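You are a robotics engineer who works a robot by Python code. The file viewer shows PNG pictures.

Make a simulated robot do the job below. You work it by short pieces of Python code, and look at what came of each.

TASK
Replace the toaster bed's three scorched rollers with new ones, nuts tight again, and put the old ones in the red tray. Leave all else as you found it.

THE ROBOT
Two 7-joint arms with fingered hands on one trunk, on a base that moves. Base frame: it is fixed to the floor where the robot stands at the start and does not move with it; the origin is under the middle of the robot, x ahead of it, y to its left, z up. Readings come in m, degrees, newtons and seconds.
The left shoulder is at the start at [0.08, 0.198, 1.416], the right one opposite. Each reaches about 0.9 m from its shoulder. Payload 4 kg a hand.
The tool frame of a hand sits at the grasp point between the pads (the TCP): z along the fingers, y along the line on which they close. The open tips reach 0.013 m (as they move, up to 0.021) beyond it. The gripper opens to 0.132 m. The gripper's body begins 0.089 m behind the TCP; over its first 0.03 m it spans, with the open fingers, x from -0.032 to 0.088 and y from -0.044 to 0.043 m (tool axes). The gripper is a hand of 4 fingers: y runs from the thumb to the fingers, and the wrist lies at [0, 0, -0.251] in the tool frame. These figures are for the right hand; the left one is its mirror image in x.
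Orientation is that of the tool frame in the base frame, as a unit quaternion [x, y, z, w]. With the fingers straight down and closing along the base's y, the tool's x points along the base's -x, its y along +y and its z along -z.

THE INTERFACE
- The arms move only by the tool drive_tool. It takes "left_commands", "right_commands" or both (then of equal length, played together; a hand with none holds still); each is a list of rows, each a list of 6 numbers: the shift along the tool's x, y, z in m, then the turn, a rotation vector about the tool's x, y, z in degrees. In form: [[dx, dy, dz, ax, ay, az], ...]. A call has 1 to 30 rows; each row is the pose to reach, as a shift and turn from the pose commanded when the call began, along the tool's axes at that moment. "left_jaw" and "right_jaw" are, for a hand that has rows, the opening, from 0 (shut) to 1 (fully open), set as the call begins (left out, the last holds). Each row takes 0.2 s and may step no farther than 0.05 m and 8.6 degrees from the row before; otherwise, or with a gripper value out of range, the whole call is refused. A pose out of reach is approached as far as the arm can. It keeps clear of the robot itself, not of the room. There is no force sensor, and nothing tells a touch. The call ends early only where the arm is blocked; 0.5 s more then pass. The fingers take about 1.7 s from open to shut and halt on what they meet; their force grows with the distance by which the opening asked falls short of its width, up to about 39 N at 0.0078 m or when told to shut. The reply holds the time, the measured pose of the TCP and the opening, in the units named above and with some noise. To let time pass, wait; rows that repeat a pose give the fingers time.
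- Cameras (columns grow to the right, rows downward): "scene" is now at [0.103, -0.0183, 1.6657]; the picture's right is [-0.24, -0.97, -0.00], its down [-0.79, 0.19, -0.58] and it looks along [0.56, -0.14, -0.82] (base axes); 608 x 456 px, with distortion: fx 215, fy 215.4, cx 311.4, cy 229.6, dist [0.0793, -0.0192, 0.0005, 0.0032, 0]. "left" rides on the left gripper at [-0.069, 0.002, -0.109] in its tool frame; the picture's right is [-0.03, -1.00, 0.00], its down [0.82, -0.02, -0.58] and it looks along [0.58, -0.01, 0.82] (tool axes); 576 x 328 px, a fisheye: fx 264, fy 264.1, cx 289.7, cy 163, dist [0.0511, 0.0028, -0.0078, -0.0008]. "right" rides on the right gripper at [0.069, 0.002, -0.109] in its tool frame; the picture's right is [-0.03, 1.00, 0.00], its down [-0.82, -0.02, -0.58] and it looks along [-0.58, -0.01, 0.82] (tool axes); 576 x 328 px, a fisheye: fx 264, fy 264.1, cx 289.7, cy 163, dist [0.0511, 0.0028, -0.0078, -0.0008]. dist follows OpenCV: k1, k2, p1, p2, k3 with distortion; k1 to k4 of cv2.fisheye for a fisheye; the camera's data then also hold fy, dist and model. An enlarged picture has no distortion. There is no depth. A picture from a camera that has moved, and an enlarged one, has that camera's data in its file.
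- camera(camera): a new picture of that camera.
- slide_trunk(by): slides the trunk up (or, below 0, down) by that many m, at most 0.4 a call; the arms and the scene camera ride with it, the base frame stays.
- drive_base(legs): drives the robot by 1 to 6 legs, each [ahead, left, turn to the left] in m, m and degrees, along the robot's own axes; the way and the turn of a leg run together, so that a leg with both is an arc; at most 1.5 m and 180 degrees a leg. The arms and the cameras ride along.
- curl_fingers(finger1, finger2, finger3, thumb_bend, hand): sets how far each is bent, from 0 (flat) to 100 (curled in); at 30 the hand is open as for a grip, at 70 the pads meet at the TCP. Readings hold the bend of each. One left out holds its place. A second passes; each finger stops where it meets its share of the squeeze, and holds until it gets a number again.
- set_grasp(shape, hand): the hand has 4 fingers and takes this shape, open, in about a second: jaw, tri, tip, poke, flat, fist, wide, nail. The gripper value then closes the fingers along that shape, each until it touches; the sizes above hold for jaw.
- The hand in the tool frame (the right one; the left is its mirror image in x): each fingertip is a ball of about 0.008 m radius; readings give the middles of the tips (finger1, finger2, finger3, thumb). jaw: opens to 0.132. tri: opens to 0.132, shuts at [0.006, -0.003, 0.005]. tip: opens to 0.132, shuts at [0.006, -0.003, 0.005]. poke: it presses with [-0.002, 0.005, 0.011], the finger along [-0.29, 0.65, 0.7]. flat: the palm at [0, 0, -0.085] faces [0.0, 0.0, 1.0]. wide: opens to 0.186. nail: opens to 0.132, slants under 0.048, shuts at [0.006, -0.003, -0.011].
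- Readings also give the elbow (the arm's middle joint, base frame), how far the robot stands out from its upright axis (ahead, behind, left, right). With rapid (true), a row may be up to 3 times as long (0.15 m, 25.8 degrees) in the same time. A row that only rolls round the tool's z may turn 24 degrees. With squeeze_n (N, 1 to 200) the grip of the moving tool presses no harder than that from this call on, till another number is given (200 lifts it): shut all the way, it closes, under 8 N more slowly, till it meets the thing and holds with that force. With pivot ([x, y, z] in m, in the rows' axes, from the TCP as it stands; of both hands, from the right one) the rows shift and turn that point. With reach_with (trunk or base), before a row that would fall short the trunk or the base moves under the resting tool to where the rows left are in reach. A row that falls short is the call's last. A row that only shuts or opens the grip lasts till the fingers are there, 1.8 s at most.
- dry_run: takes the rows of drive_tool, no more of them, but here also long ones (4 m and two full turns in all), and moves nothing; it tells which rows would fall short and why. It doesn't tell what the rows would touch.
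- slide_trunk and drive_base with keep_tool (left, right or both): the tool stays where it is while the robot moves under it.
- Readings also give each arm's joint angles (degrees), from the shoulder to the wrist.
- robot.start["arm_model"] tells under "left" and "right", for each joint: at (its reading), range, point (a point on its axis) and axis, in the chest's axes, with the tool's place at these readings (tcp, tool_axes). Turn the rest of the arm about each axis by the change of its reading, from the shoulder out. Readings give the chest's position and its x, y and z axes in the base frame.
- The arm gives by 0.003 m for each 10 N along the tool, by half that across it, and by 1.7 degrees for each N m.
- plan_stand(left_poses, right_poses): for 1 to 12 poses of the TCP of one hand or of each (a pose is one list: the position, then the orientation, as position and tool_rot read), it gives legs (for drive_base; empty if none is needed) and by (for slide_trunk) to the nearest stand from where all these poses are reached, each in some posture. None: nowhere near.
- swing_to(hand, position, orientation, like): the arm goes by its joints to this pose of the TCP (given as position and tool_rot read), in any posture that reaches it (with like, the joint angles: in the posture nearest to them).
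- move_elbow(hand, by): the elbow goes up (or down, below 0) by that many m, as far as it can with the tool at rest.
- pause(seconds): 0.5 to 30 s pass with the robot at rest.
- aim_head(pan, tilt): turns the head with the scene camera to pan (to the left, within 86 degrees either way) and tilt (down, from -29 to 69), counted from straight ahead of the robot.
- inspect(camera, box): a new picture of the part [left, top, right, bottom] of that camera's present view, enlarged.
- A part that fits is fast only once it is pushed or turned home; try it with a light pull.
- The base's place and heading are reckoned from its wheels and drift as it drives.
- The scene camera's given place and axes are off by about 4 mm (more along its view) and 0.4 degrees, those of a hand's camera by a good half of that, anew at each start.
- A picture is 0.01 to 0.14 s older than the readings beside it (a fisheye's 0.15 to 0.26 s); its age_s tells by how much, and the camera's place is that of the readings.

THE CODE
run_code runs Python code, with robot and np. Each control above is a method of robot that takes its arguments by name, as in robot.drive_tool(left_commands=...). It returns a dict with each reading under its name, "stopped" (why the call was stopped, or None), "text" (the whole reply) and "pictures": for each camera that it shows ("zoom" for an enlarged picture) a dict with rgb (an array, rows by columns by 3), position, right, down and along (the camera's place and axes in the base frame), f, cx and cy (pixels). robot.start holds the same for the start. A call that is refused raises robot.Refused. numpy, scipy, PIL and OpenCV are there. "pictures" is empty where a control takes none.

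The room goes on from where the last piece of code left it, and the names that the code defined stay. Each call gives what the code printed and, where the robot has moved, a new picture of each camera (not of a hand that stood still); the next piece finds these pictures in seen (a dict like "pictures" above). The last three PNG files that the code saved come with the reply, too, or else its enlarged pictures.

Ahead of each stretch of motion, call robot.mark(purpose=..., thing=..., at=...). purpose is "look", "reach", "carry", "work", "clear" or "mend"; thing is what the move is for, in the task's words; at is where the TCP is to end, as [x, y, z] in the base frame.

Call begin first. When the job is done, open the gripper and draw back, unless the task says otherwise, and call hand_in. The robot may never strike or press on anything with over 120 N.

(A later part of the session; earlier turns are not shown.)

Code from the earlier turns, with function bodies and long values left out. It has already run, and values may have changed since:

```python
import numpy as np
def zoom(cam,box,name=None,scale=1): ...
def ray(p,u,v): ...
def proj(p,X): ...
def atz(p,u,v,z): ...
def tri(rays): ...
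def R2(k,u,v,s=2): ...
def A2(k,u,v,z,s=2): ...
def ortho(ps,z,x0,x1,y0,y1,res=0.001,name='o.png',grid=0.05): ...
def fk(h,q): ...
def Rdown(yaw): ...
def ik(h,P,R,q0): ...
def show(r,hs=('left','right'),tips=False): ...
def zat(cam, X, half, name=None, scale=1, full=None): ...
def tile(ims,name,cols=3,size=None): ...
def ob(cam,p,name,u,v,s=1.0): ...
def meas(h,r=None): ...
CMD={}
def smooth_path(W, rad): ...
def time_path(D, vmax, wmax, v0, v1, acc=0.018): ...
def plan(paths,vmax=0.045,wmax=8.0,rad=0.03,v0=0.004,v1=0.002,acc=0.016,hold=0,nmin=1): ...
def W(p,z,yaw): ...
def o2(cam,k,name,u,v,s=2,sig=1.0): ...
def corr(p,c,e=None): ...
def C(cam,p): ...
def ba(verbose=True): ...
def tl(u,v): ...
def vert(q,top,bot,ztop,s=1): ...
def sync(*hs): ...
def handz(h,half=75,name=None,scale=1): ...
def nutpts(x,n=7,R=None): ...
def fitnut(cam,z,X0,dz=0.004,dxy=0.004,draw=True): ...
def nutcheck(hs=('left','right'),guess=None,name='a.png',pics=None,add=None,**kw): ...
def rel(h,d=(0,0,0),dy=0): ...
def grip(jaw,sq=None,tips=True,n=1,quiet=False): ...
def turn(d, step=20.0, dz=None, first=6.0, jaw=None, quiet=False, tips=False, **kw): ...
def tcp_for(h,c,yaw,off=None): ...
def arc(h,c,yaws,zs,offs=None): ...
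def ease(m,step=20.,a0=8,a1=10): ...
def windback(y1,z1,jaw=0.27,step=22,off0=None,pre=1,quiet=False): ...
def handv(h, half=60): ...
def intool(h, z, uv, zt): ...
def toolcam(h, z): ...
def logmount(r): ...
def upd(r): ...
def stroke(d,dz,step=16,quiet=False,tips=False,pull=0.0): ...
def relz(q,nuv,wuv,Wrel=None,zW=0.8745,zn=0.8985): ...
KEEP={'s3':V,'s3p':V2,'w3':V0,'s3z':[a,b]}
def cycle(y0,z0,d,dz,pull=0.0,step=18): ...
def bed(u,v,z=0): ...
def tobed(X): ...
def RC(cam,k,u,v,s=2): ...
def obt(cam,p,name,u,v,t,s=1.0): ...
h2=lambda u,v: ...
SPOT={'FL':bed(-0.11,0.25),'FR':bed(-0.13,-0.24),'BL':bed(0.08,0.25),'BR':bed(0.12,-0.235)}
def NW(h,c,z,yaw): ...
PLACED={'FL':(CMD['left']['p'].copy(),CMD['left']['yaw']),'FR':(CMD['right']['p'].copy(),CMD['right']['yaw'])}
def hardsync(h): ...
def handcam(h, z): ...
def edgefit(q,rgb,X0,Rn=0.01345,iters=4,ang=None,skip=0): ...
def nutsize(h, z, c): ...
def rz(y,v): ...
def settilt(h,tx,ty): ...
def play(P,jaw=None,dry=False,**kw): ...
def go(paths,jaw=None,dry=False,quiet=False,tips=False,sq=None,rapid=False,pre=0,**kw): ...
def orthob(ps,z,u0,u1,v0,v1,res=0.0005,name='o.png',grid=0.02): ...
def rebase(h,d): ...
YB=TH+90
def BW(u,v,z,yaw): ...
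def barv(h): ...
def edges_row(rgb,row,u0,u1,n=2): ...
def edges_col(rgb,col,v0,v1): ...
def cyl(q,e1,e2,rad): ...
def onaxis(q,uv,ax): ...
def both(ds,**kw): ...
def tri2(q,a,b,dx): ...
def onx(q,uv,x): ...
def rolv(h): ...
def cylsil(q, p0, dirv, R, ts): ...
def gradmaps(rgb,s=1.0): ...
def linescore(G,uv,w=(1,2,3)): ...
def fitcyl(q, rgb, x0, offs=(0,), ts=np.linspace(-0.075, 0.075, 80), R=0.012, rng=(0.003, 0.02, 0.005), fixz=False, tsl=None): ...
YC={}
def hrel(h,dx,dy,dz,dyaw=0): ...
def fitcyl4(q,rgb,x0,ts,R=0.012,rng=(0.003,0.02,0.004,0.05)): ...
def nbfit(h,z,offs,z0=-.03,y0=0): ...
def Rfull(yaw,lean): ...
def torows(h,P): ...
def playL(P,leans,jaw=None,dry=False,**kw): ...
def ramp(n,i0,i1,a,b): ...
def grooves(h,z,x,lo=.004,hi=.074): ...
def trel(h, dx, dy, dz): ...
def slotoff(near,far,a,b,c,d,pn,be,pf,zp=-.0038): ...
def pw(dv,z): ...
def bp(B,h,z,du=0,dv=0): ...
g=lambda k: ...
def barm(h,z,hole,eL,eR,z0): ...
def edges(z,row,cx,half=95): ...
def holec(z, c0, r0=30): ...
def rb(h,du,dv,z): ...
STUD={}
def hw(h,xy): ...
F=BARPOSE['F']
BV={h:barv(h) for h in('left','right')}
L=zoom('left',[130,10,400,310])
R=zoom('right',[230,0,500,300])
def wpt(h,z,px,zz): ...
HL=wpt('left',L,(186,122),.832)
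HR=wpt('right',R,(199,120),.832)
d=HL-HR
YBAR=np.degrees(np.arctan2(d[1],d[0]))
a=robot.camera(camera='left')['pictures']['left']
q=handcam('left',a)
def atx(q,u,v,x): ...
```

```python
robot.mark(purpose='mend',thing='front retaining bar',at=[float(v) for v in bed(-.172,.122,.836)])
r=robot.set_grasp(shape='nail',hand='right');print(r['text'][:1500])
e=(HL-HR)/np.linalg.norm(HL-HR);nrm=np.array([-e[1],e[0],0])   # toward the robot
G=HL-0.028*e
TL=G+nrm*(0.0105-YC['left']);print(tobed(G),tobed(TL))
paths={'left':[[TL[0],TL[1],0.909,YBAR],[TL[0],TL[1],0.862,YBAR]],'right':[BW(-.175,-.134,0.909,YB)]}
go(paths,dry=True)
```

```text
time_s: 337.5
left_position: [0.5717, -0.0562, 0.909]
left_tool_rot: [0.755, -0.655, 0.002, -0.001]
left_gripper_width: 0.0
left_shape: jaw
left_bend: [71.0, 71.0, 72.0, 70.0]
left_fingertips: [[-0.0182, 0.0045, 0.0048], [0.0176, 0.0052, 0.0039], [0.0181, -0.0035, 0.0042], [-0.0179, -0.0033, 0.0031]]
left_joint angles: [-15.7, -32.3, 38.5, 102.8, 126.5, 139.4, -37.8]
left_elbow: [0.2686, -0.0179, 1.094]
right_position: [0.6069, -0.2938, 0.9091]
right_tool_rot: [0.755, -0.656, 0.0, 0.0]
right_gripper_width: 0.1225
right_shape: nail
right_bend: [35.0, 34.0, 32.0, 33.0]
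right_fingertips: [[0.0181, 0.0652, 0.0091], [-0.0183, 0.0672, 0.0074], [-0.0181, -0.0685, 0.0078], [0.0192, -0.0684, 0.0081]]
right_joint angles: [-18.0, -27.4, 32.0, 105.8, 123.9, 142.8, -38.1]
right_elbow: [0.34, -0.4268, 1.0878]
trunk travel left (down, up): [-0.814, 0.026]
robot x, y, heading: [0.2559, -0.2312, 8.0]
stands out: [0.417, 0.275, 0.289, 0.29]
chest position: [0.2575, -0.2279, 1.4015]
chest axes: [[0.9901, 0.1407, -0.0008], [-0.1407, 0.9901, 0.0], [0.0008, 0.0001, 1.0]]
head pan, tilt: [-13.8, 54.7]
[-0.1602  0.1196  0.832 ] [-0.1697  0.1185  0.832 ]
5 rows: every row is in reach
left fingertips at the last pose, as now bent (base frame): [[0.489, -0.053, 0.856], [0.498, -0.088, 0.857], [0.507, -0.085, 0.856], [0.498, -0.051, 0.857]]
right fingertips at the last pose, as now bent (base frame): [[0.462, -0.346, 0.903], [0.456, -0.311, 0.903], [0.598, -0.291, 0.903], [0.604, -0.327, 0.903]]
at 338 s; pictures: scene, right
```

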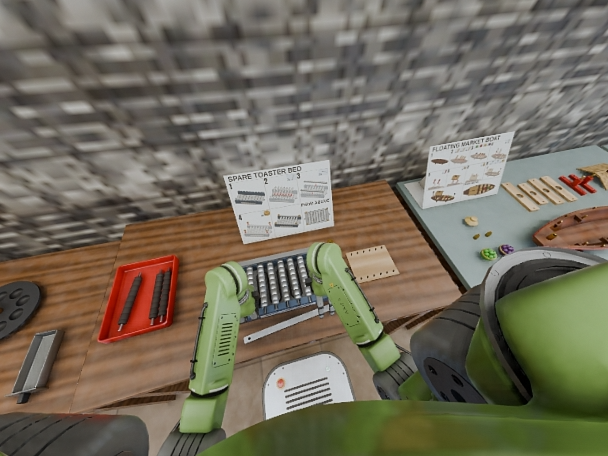

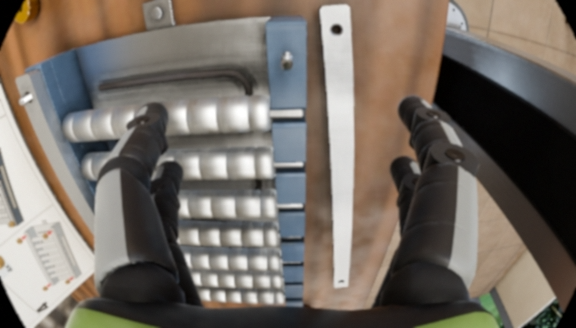

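```python
paths['right']=[BW(-.175,-.12,0.909,YB)]
r=go(paths,jaw={'left':0.35,'right':0.25},tips=True)
BV={h:barv(h) for h in('left','right')}
tile([BV['left'],BV['right'],rolv('left'),rolv('right')],'a.png',cols=2)
```

```text
left p [ 0.5004 -0.0694  0.8623] yaw 104.8 tilt(0.32,0.04) w 0.0467 j [-22.3, -38.9, 24.9, 113.6, 137.0, 123.3, -13.9] | err mm [ 1.9 -1.3  0.3] yaw 0.32
    tips [[-0.0178, 0.0314, 0.0047], [0.0175, 0.0309, 0.0048], [0.0173, -0.0307, 0.0054], [-0.0182, -0.0314, 0.005]] bend [56.0, 56.0, 56.0, 56.0]
right p [ 0.5252 -0.3058  0.9083] yaw 98.0 tilt(0.00,-0.00) w 0.0320 j [-25.2, -39.5, 27.4, 120.1, 127.3, 138.3, -27.5] | err mm [-2.1 -0.9 -0.7] yaw -0.18
    tips [[0.0182, 0.0234, -0.0108], [-0.0178, 0.0234, -0.0109], [-0.0178, -0.0225, -0.0107], [0.0183, -0.0238, -0.0115]] bend [66.0, 66.0, 66.0, 50.0]
t 340.1 chest [0.2565, -0.2283, 1.4006]
at 340 s; pictures: scene, right, left, a.png
```

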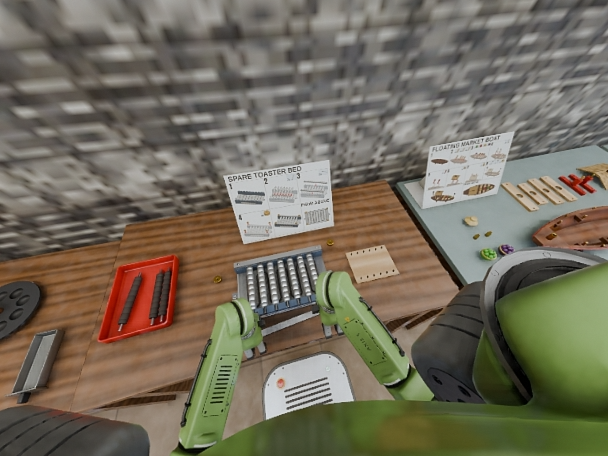

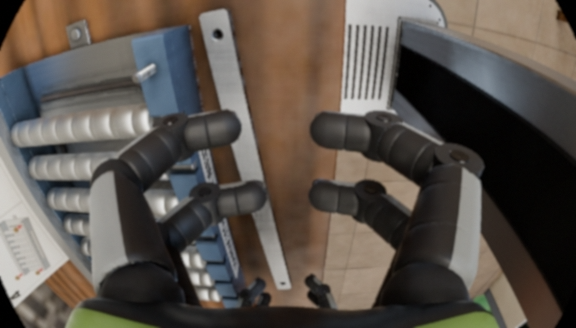

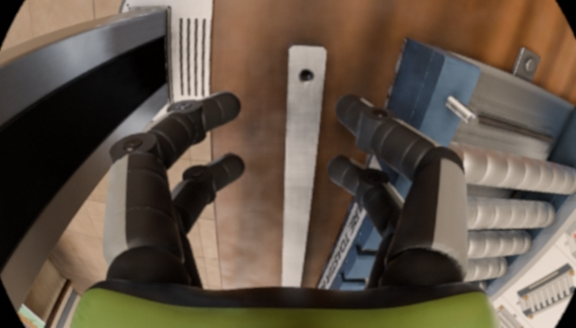

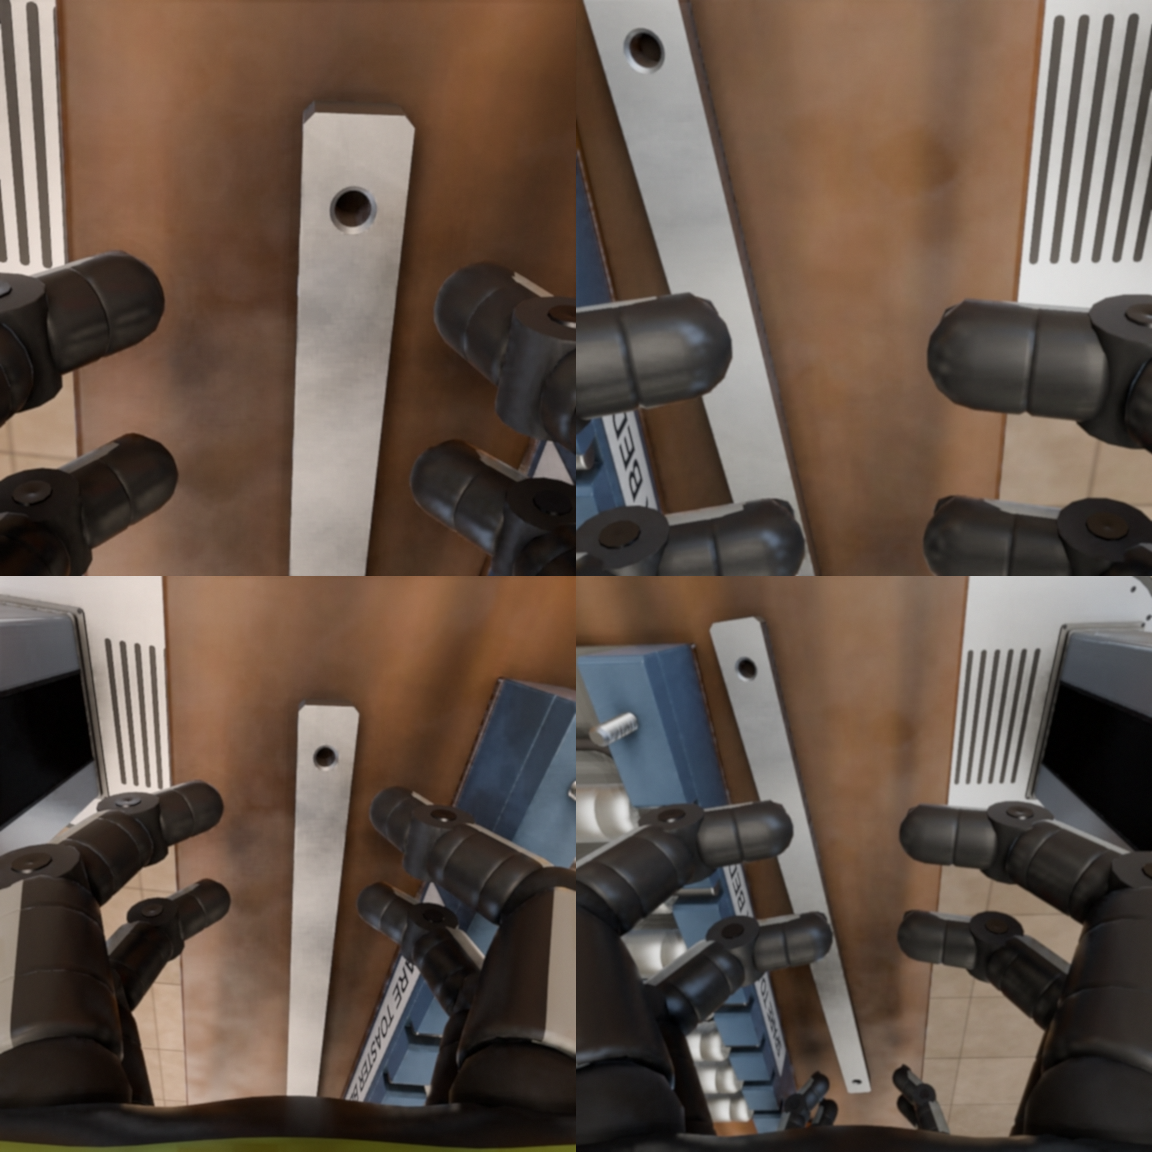

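```python
z1=zoom('right',[235,262,345,312]);z2=zoom('right',[195,100,275,160]);z3=zoom('right',[300,100,400,160])
tile([z1,z2,z3],'a.png')
b=holec(BV['left'],(353,209),24);hole=b[1:3];e_=edges(BV['left'],int(hole[1]),int(hole[0]),80);H=barm('left',BV['left'],hole,*e_,-.03)
q=handcam('left',BV['left']);e2=((291,560),(365,560));print(atz(q,*e2[0],H[2])*1000,atz(q,*e2[1],H[2])*1000)
q=handcam('right',robot.camera(camera='right')['pictures']['right'])
print('nail hubs',[np.round(atx(q,*p,x)*1000,1) for p,x in[((381,117),-.027),((172,120),-.027),((457,156),-.028),((370,187),.009),((204,188),.009)]])
```

```text
left hole [ 26.8  -9.4 -32.1]
[-63.3854   0.8808 -32.1043] [-62.878  -18.3393 -32.1043]
nail hubs [array([-27. ,  36.7,  20.1]), array([-27. , -45.5,  17.9]), array([-28. ,  53.5,  48.9]), array([ 9. , 38.1, 18.6]), array([  9. , -39.4,  17.3])]
at 340 s; pictures: a.png
```

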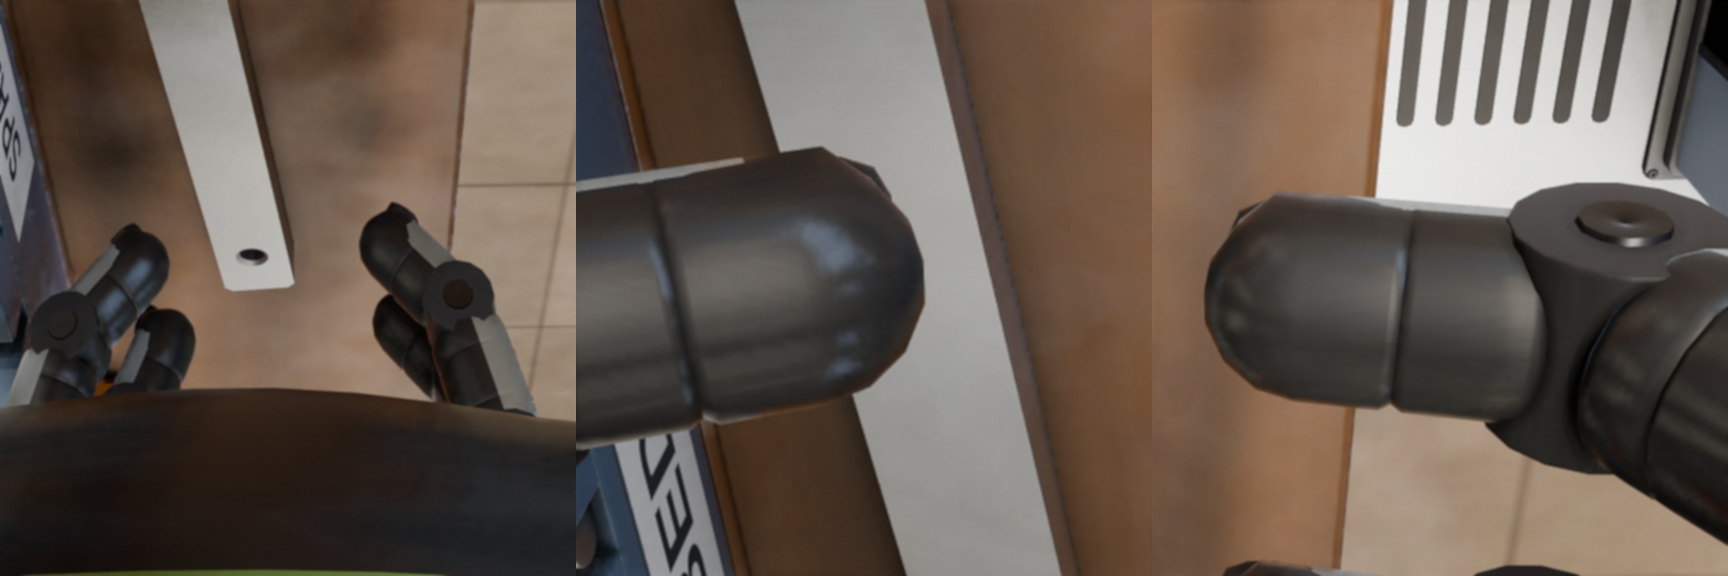

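```python
r=go({'left':[hrel('left',0,0,-.0288)]})
r=grip({'left':0},sq=25,n=3)
z1=rolv('left')
T=bed(-.1765,.1215,CMD['left']['p'][2]+.0005)
r=go({'left':[[T[0],T[1],T[2],YB]]},wmax=1.6,vmax=.003,tips=True)
z2=rolv('left');z3=rolv('right');tile([z1,z2,z3],'a.png')
```

```text
left p [ 0.4979 -0.0683  0.8343] yaw 104.8 tilt(0.25,-0.05) w 0.0469 j [-22.1, -36.8, 21.1, 110.6, 141.1, 116.3, -10.0] | err mm [-0.6 -0.2  1.1] yaw 0.32
t 340.9 chest [0.2563, -0.2283, 1.4007]
left p [ 0.4978 -0.0686  0.8341] yaw 104.8 tilt(0.34,-0.12) w 0.0342 j [-22.1, -36.9, 21.0, 110.7, 141.2, 116.0, -9.9] | err mm [-0.7 -0.5  0.9] yaw 0.32
    tips [[-0.0179, 0.019, 0.0044], [0.0174, 0.0185, 0.0053], [0.0181, -0.0259, 0.0053], [-0.0179, -0.0296, 0.0047]] bend [64.0, 64.0, 59.0, 57.0]
t 342.4 chest [0.2562, -0.2284, 1.4006]
left p [ 0.4927 -0.0666  0.8346] yaw 98.4 tilt(0.10,-0.24) w 0.0248 j [-21.9, -38.2, 21.2, 111.3, 141.8, 115.4, -16.1] | err mm [ 1.4 -0.5  0.9] yaw 0.23
    tips [[-0.0182, 0.0069, 0.003], [0.0184, 0.003, 0.0024], [0.0181, -0.0259, 0.0053], [-0.0183, -0.023, 0.0045]] bend [71.0, 72.0, 59.0, 59.0]
t 343.9 chest [0.2565, -0.2281, 1.4005]
at 344 s; pictures: scene, left, a.png
```

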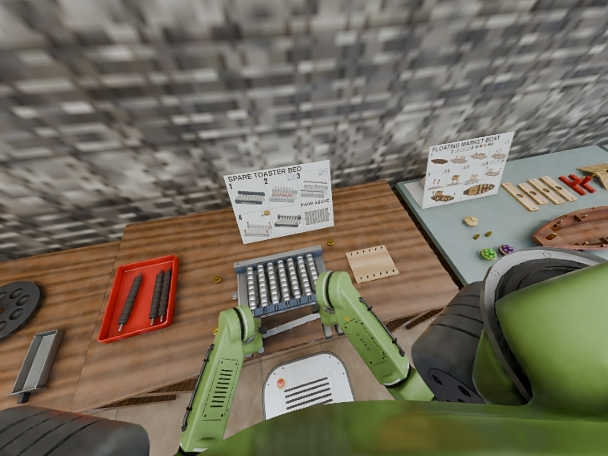

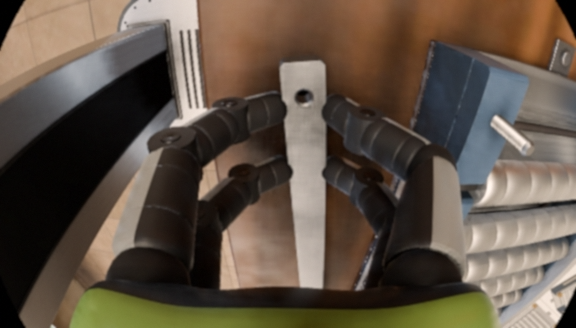

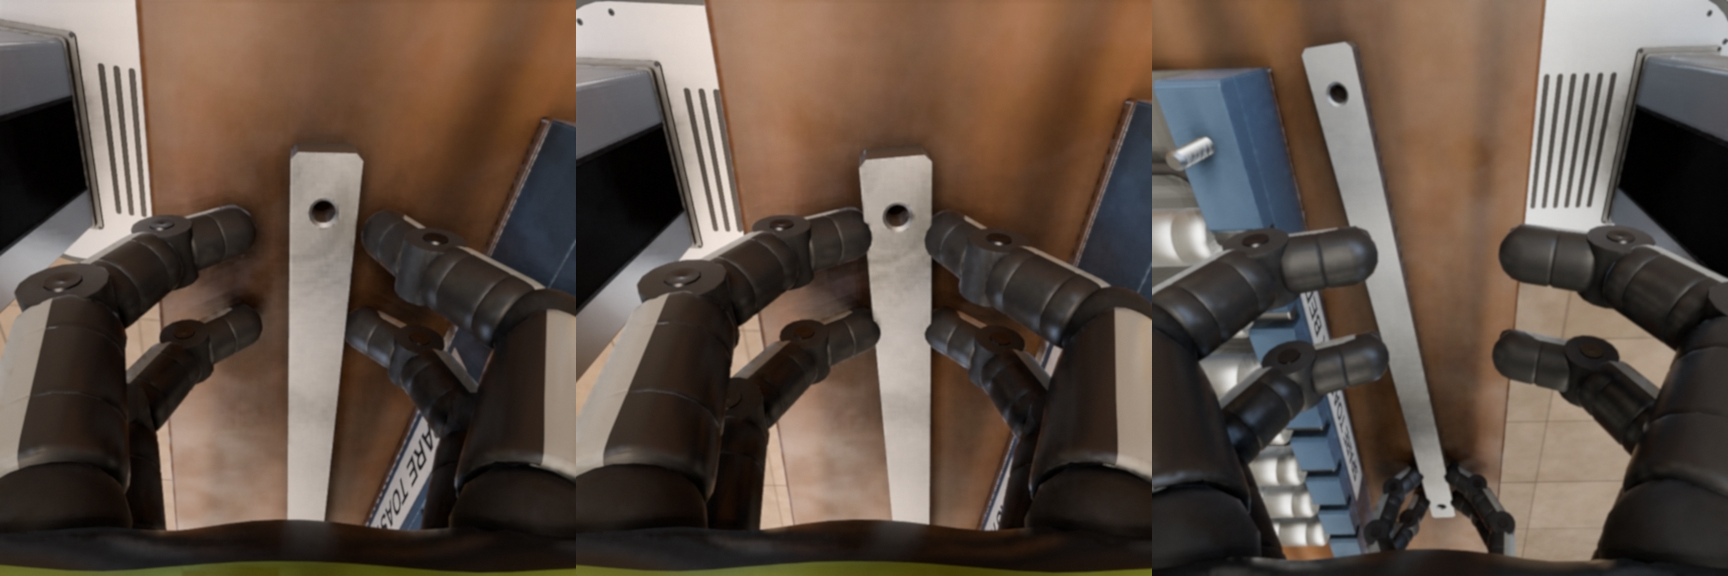

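```python
def barnow(pl,pr,zl,zr):
    a=wpt('left',zl,pl,.832);b=wpt('right',zr,pr,.832);d=a-b;print(tobed(a),tobed(b),np.linalg.norm(d),'yaw',np.degrees(np.arctan2(d[1],d[0])));return a,b
HL,HR=barnow((321,214),(186,92),z2,z3)
print(robot.camera(camera='left')['text'])
```

```text
[-0.1698  0.1477  0.832 ] [-0.1342 -0.1674  0.832 ] 0.31705054963767587 yaw 104.65818355703799
taken
at 344 s; pictures: none, as the robot has not moved
```

```python
T=bed(-.1865,.1225,CMD['left']['p'][2])
robot.mark(purpose='mend',thing='front retaining bar',at=[float(v) for v in T])
r=go({'left':[[T[0],T[1],T[2],YB-7.5]]},wmax=1.8,vmax=.003,tips=True,jaw={'left':0},sq=200,pre=1)
z2=rolv('left');z3=rolv('right');tile([z2,z3],'a.png')
```

```text
left p [ 0.4831 -0.0666  0.8329] yaw 91.2 tilt(0.49,0.01) w 0.0250 j [-22.9, -40.2, 21.1, 112.5, 142.5, 113.7, -21.4] | err mm [ 1.8 -0.  -0.8] yaw 0.50
    tips [[-0.0184, 0.0071, 0.0031], [0.0184, 0.003, 0.0024], [0.0184, -0.0252, 0.004], [-0.0172, -0.0221, 0.0032]] bend [71.0, 72.0, 60.0, 59.0]
t 345.4 chest [0.2565, -0.2282, 1.4006]
at 345 s; pictures: scene, left, a.png
```

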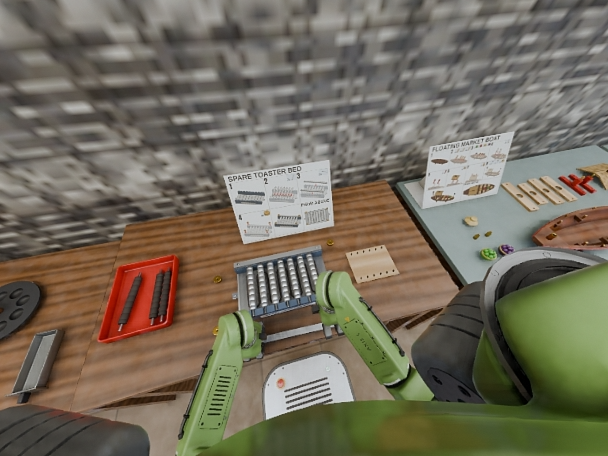

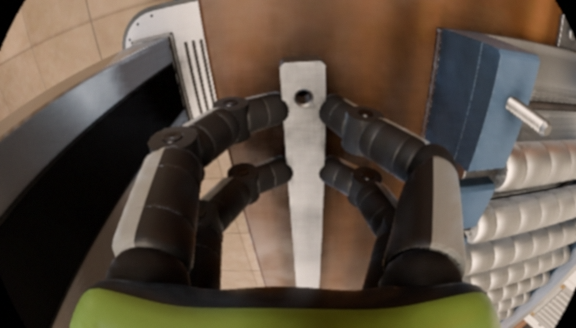

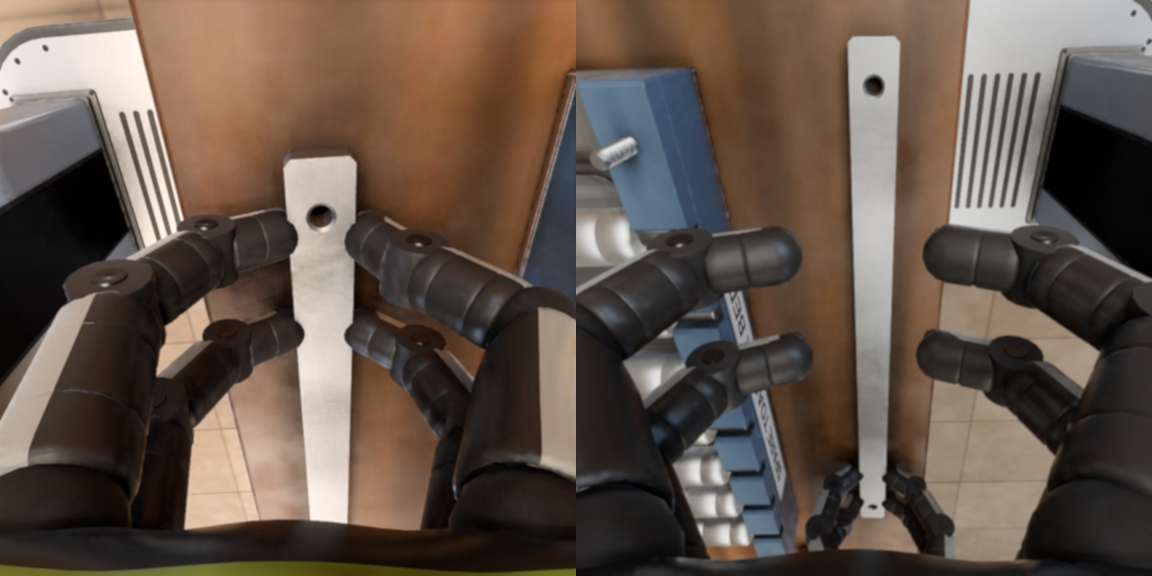

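```python
HL,HR=barnow((320,215),(297,85),z2,z3)
e=(HL-HR)/np.linalg.norm(HL-HR);YBAR=np.degrees(np.arctan2(e[1],e[0]))
G=HR+0.038*e;print(tobed(G))
robot.mark(purpose='reach',thing='front retaining bar',at=[float(G[0]),float(G[1]),0.818])
r=go({'right':[[G[0],G[1],0.88,YBAR],[G[0],G[1],0.826,YBAR]]},tips=True)
z=barv('right');z3=rolv('right');z4=zoom('left',[240,240,350,300]);tile([z,z3,z4],'a.png')
b=holec(z,(286,170),28);hole=b[1:3];e_=edges(z,int(hole[1]),int(hole[0]));H=barm('right',z,hole,*e_,0)
```

```text
[-0.1767  0.1473  0.832 ] [-0.1794 -0.1689  0.832 ] 0.316196683681744 yaw 97.71864439701224
[-0.1791 -0.1309  0.832 ]
right p [ 0.5249 -0.3145  0.8277] yaw 97.5 tilt(-0.16,-0.01) w 0.0320 j [-23.0, -34.6, 14.7, 114.0, 141.6, 115.6, -14.9] | err mm [0.1 1.8 1.7] yaw -0.18
    tips [[0.0177, 0.0254, -0.0109], [-0.0184, 0.0252, -0.0109], [-0.0176, -0.0246, -0.0106], [0.0183, -0.0238, -0.0115]] bend [65.0, 65.0, 65.0, 50.0]
t 346.9 chest [0.2564, -0.2281, 1.4006]
right hole [-37.2   2.4  -6.4]
at 347 s; pictures: scene, right, a.png
```

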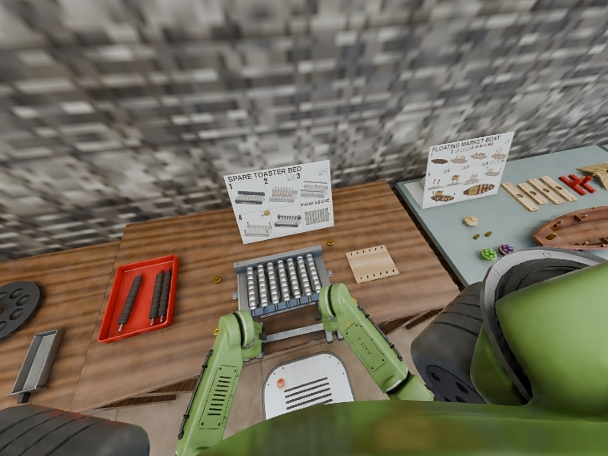

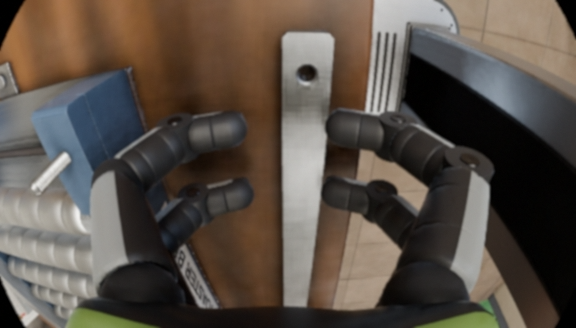

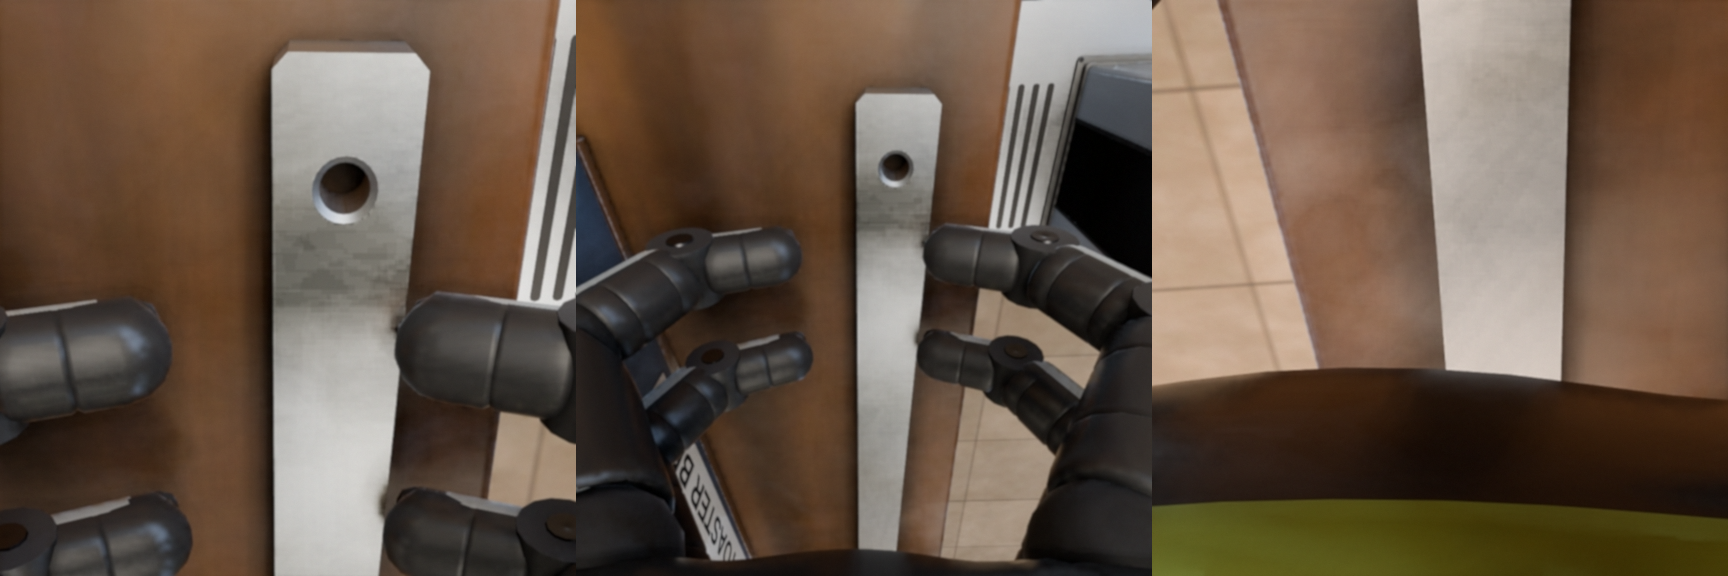

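```python
z=barv('right');b=holec(z,(345,190),33);hole=b[1:3];e_=edges(z,int(hole[1]),int(hole[0]));H=barm('right',z,hole,*e_,0)
z2=rolv('left');z3=rolv('right');tile([z,z2,z3],'a.png')
HL,HR=barnow((319,215),hole,z2,z)
```

```text
right hole [-39.    9.    4.5]
[-0.177   0.1473  0.832 ] [-0.1884 -0.1702  0.832 ] 0.31772262653296446 yaw 96.15522992359806
at 347 s; pictures: a.png
```

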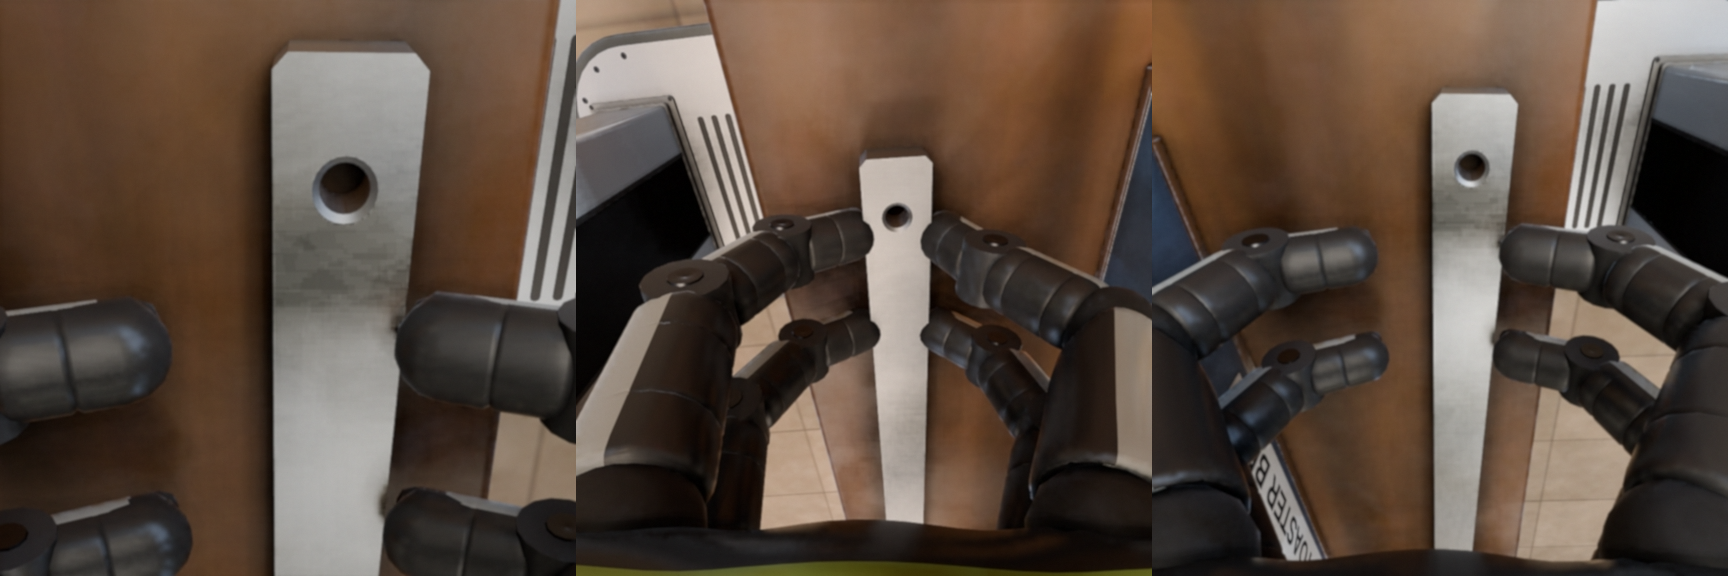

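```python
r=go({'right':[hrel('right',-.001,.0075,-.002,-1.5),hrel('right',-.001,.0075,-.0092,-1.5)]},rad=.004,tips=True)
z0=barv('right')
r=grip({'right':0},sq=25,n=4)
z=barv('right');z4=zoom('right',[228,95,348,215]);tile([z0,z,z4],'a.png')
b=holec(z,(286,200),35);hole=b[1:3];e_=edges(z,int(hole[1]),int(hole[0]),105);H=barm('right',z,hole,*e_,0)
```

```text
right p [ 0.5181 -0.318   0.8168] yaw 96.2 tilt(-0.15,-0.17) w 0.0320 j [-23.6, -35.0, 13.2, 113.6, 143.2, 112.3, -11.3] | err mm [0.6 0.3 0. ] yaw -0.06
    tips [[0.0177, 0.0254, -0.0109], [-0.0184, 0.0252, -0.0109], [-0.0176, -0.0246, -0.0106], [0.0183, -0.0238, -0.0115]] bend [65.0, 65.0, 65.0, 50.0]
t 347.7 chest [0.2564, -0.2282, 1.4006]
right p [ 0.5175 -0.3192  0.8156] yaw 96.2 tilt(-0.15,-0.17) w 0.0173 j [-23.5, -35.0, 13.2, 113.6, 143.3, 112.2, -11.2] | err mm [ 0.  -0.9 -1.2] yaw -0.06
    tips [[0.0171, 0.015, -0.0122], [-0.0179, 0.0147, -0.0118], [-0.0188, -0.016, -0.0122], [0.0187, -0.0159, -0.0111]] bend [72.0, 72.0, 71.0, 55.0]
t 349.0 chest [0.2564, -0.2282, 1.4005]
right hole [-38.3   0.5  14.4]
at 349 s; pictures: scene, right, a.png
```

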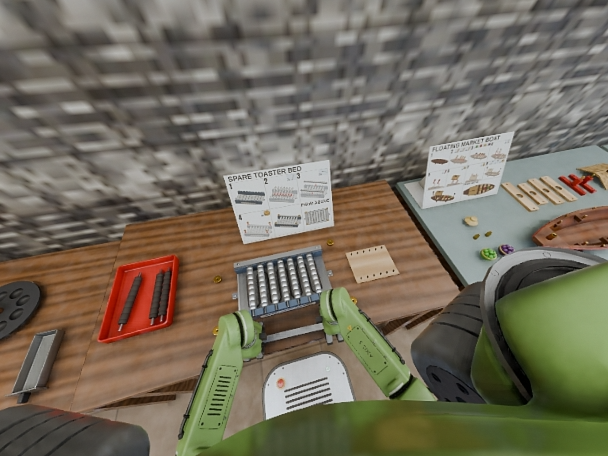

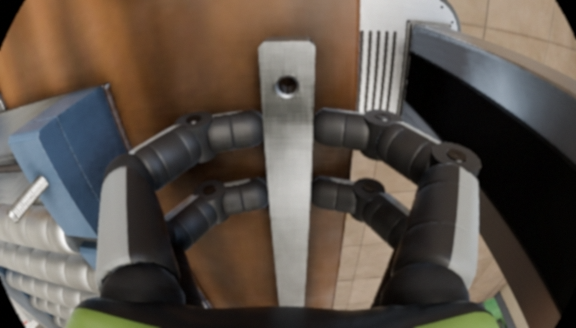

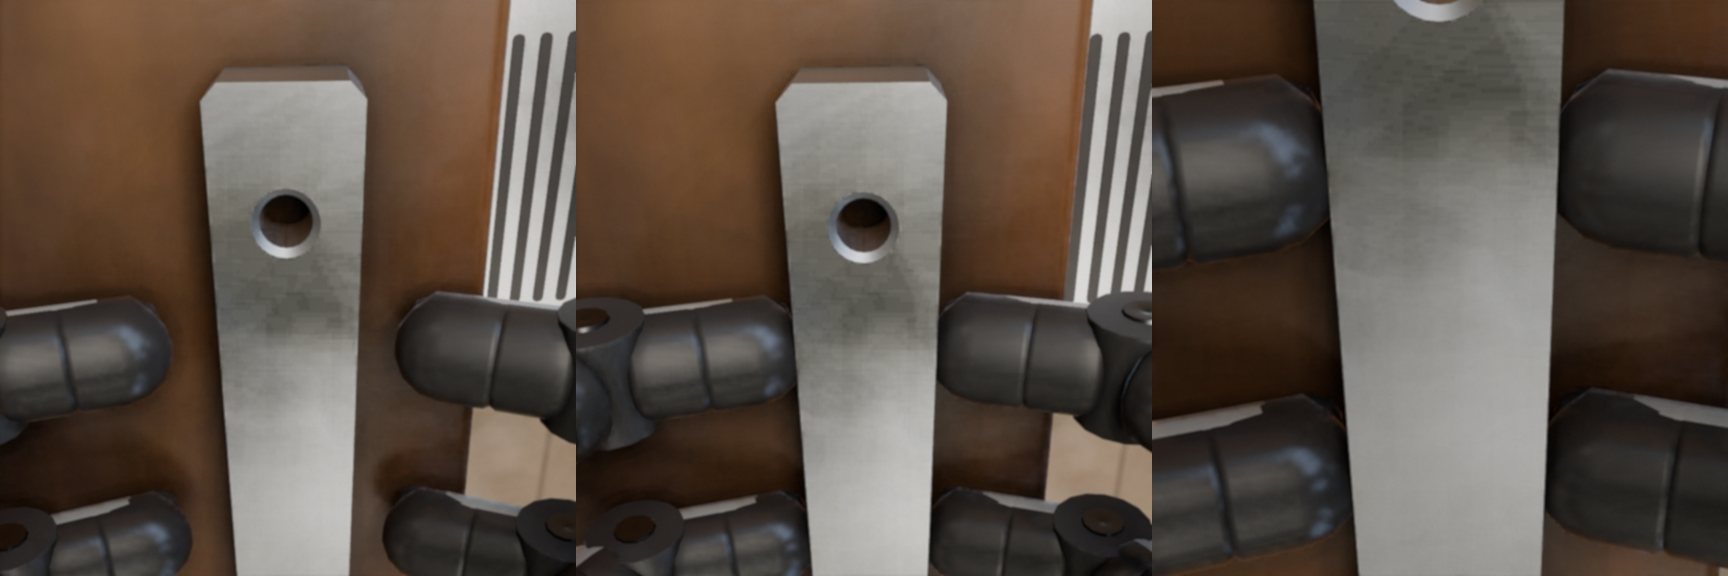

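```python
HR=wpt('right',z,hole,CMD['right']['p'][2]+H[2]);HR[2]=.832
e=(HL-HR)/np.linalg.norm(HL-HR);YBAR=np.degrees(np.arctan2(e[1],e[0]));nrm=np.array([-e[1],e[0],0])
GL=HL-0.038*e-nrm*YC['left'];print(tobed(HR),tobed(GL),YBAR)
robot.mark(purpose='mend',thing='front retaining bar',at=[float(GL[0]),float(GL[1]),0.897])
r=go({'left':[rel('left',(0,0,.025)),[GL[0],GL[1],0.897,YBAR]]},jaw={'left':0.4},pre=2,rad=.015)
r=robot.set_grasp(shape='nail',hand='left')
robot.mark(purpose='reach',thing='front retaining bar',at=[float(GL[0]),float(GL[1]),0.8155])
r=go({'left':[[GL[0],GL[1],0.836,YBAR]]},jaw={'left':0.25},pre=5,tips=True)
zl=barv('left');z=barv('right');tile([zl,z],'a.png')
b=holec(zl,(297,185),29);holeL=b[1:3];e_=edges(zl,int(holeL[1]),int(holeL[0]));HLh=barm('left',zl,holeL,*e_,0)
```

```text
[-0.1885 -0.1701  0.832 ] [-0.1775  0.1093  0.832 ] 96.14474246253742
left p [ 0.4937 -0.0785  0.8964] yaw 96.3 tilt(0.41,-0.06) w 0.0531 j [-25.4, -42.3, 30.4, 116.6, 131.8, 131.6, -24.4] | err mm [ 1.6 -0.2 -0.6] yaw 0.18
t 352.4 chest [0.2565, -0.2283, 1.4006]
left p [ 0.4937 -0.0802  0.8348] yaw 96.3 tilt(0.24,0.09) w 0.0321 j [-25.7, -37.3, 21.0, 111.0, 141.3, 116.0, -14.7] | err mm [ 1.6 -1.9 -1.2] yaw 0.18
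    tips [[-0.0187, 0.0234, -0.0117], [0.0174, 0.0233, -0.0112], [0.0173, -0.0252, -0.01], [-0.0178, -0.0249, -0.0105]] bend [65.0, 65.0, 65.0, 49.0]
t 357.2 chest [0.2567, -0.2283, 1.4006]
left hole [38.4  2.1 -6.7]
at 357 s; pictures: scene, left, a.png
```

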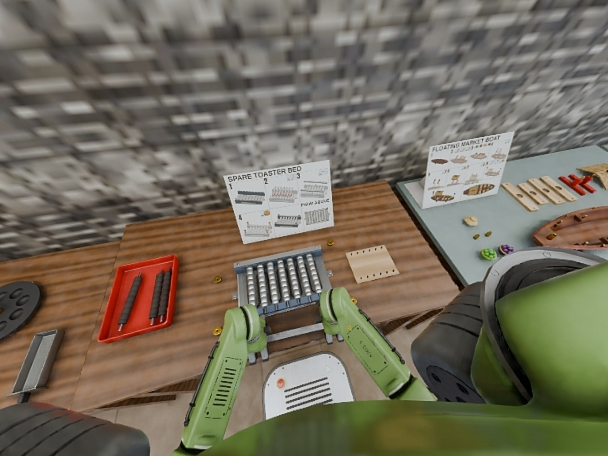

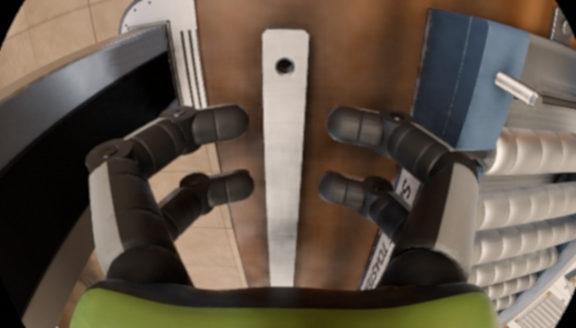

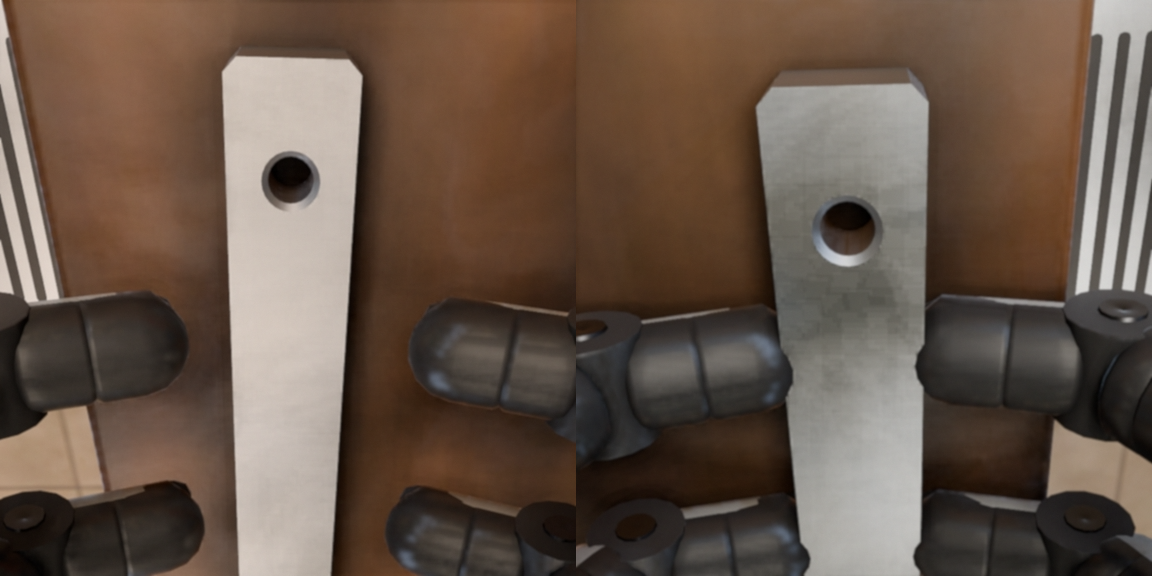

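```python
r=go({'left':[hrel('left',0,.0012,-.021)]})
r=grip({'left':0},sq=25,n=6)
zl0=barv('left');zr0=barv('right')
def chk(zl,zr,cl=(292,222),cr=(275,230)):
    o={}
    for h,z_,c in(('left',zl,cl),('right',zr,cr)):
        b=holec(z_,c,34.5);e_=edges(z_,int(b[2]),int(b[1]),105);print(np.round(b[1:3],1),end=' ');o[h]=barm(h,z_,b[1:3],*e_,0.01)
    return o
o=chk(zl0,zr0)
tile([zl0,zr0],'a.png',cols=2)
```

```text
left p [ 0.4912 -0.0795  0.816 ] yaw 96.3 tilt(0.57,-0.05) w 0.0328 j [-25.8, -36.1, 18.7, 109.1, 143.8, 111.1, -12.0] | err mm [ 0.3 -1.1  1. ] yaw 0.18
t 358.1 chest [0.2556, -0.2278, 1.4008]
left p [ 0.4917 -0.0801  0.8155] yaw 96.6 tilt(0.49,0.03) w 0.0168 j [-25.9, -36.1, 18.6, 109.0, 143.9, 111.1, -11.8] | err mm [ 0.8 -1.7  0.5] yaw 0.50
    tips [[-0.0183, 0.016, -0.0113], [0.0175, 0.0163, -0.0117], [0.0174, -0.0149, -0.0117], [-0.0178, -0.0144, -0.0122]] bend [72.0, 72.0, 72.0, 55.0]
t 359.8 chest [0.2561, -0.228, 1.4006]
[301. 226.] left hole [38.3  0.3 15.3]
[271. 231.] right hole [-37.1  -0.8  15.6]
at 360 s; pictures: scene, left, a.png
```

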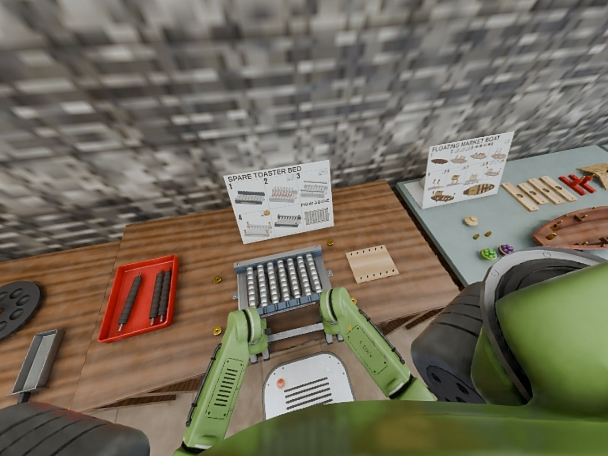

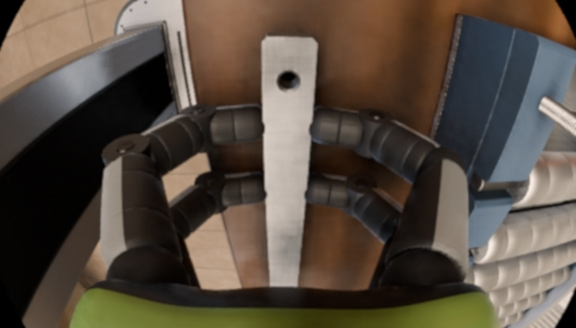

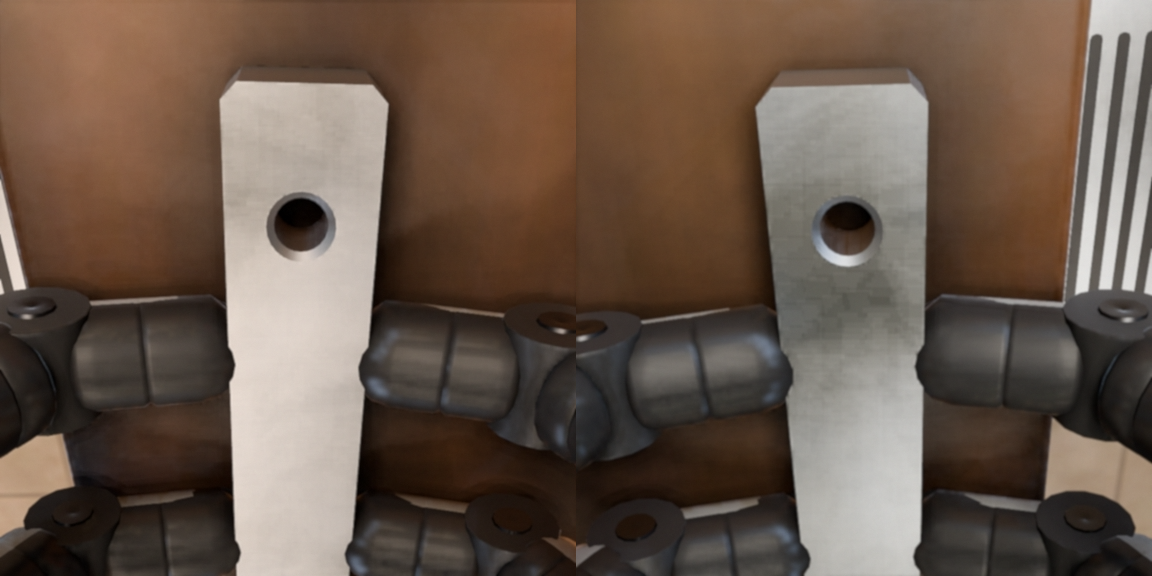

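```python
robot.mark(purpose='carry',thing='front retaining bar',at=[float(v) for v in bp(F,'right',0.865)[:3]])
r=both([(0,0,.02)],vmax=.008,v0=.003,tips=True)
zl=barv('left');zr=barv('right');o=chk(zl,zr,(301,226),(271,231));tile([zl,zr],'a.png',cols=2)
print(CMD)
```

```text
left p [ 0.4914 -0.0809  0.8348] yaw 96.5 tilt(0.42,-0.22) w 0.0162 j [-25.7, -37.5, 21.0, 111.2, 141.6, 115.7, -14.4] | err mm [ 0.5 -2.5 -0.2] yaw 0.34
    tips [[-0.0176, 0.015, -0.012], [0.0175, 0.0163, -0.0117], [0.0174, -0.0149, -0.0117], [-0.0178, -0.0144, -0.0122]] bend [72.0, 72.0, 72.0, 55.0]
right p [ 0.5186 -0.3175  0.836 ] yaw 96.3 tilt(0.01,-0.16) w 0.0153 j [-23.5, -36.3, 15.5, 116.0, 140.6, 117.0, -13.9] | err mm [ 1.1  0.8 -0.8] yaw 0.11
    tips [[0.0177, 0.0149, -0.0105], [-0.0175, 0.0145, -0.0108], [-0.0181, -0.016, -0.0109], [0.0185, -0.0158, -0.0104]] bend [72.0, 72.0, 71.0, 55.0]
t 360.9 chest [0.2555, -0.2286, 1.4004]
[300. 225.] left hole [38.2  0.5 14.9]
[274.  232.5] right hole [-36.8  -0.5  15.4]
{'left': {'p': array([ 0.4909, -0.0784,  0.835 ]), 'yaw': 96.14474246253742}, 'right': {'p': array([ 0.5175, -0.3183,  0.8368]), 'yaw': 96.21864439701224}}
at 361 s; pictures: scene, right, left, a.png
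```

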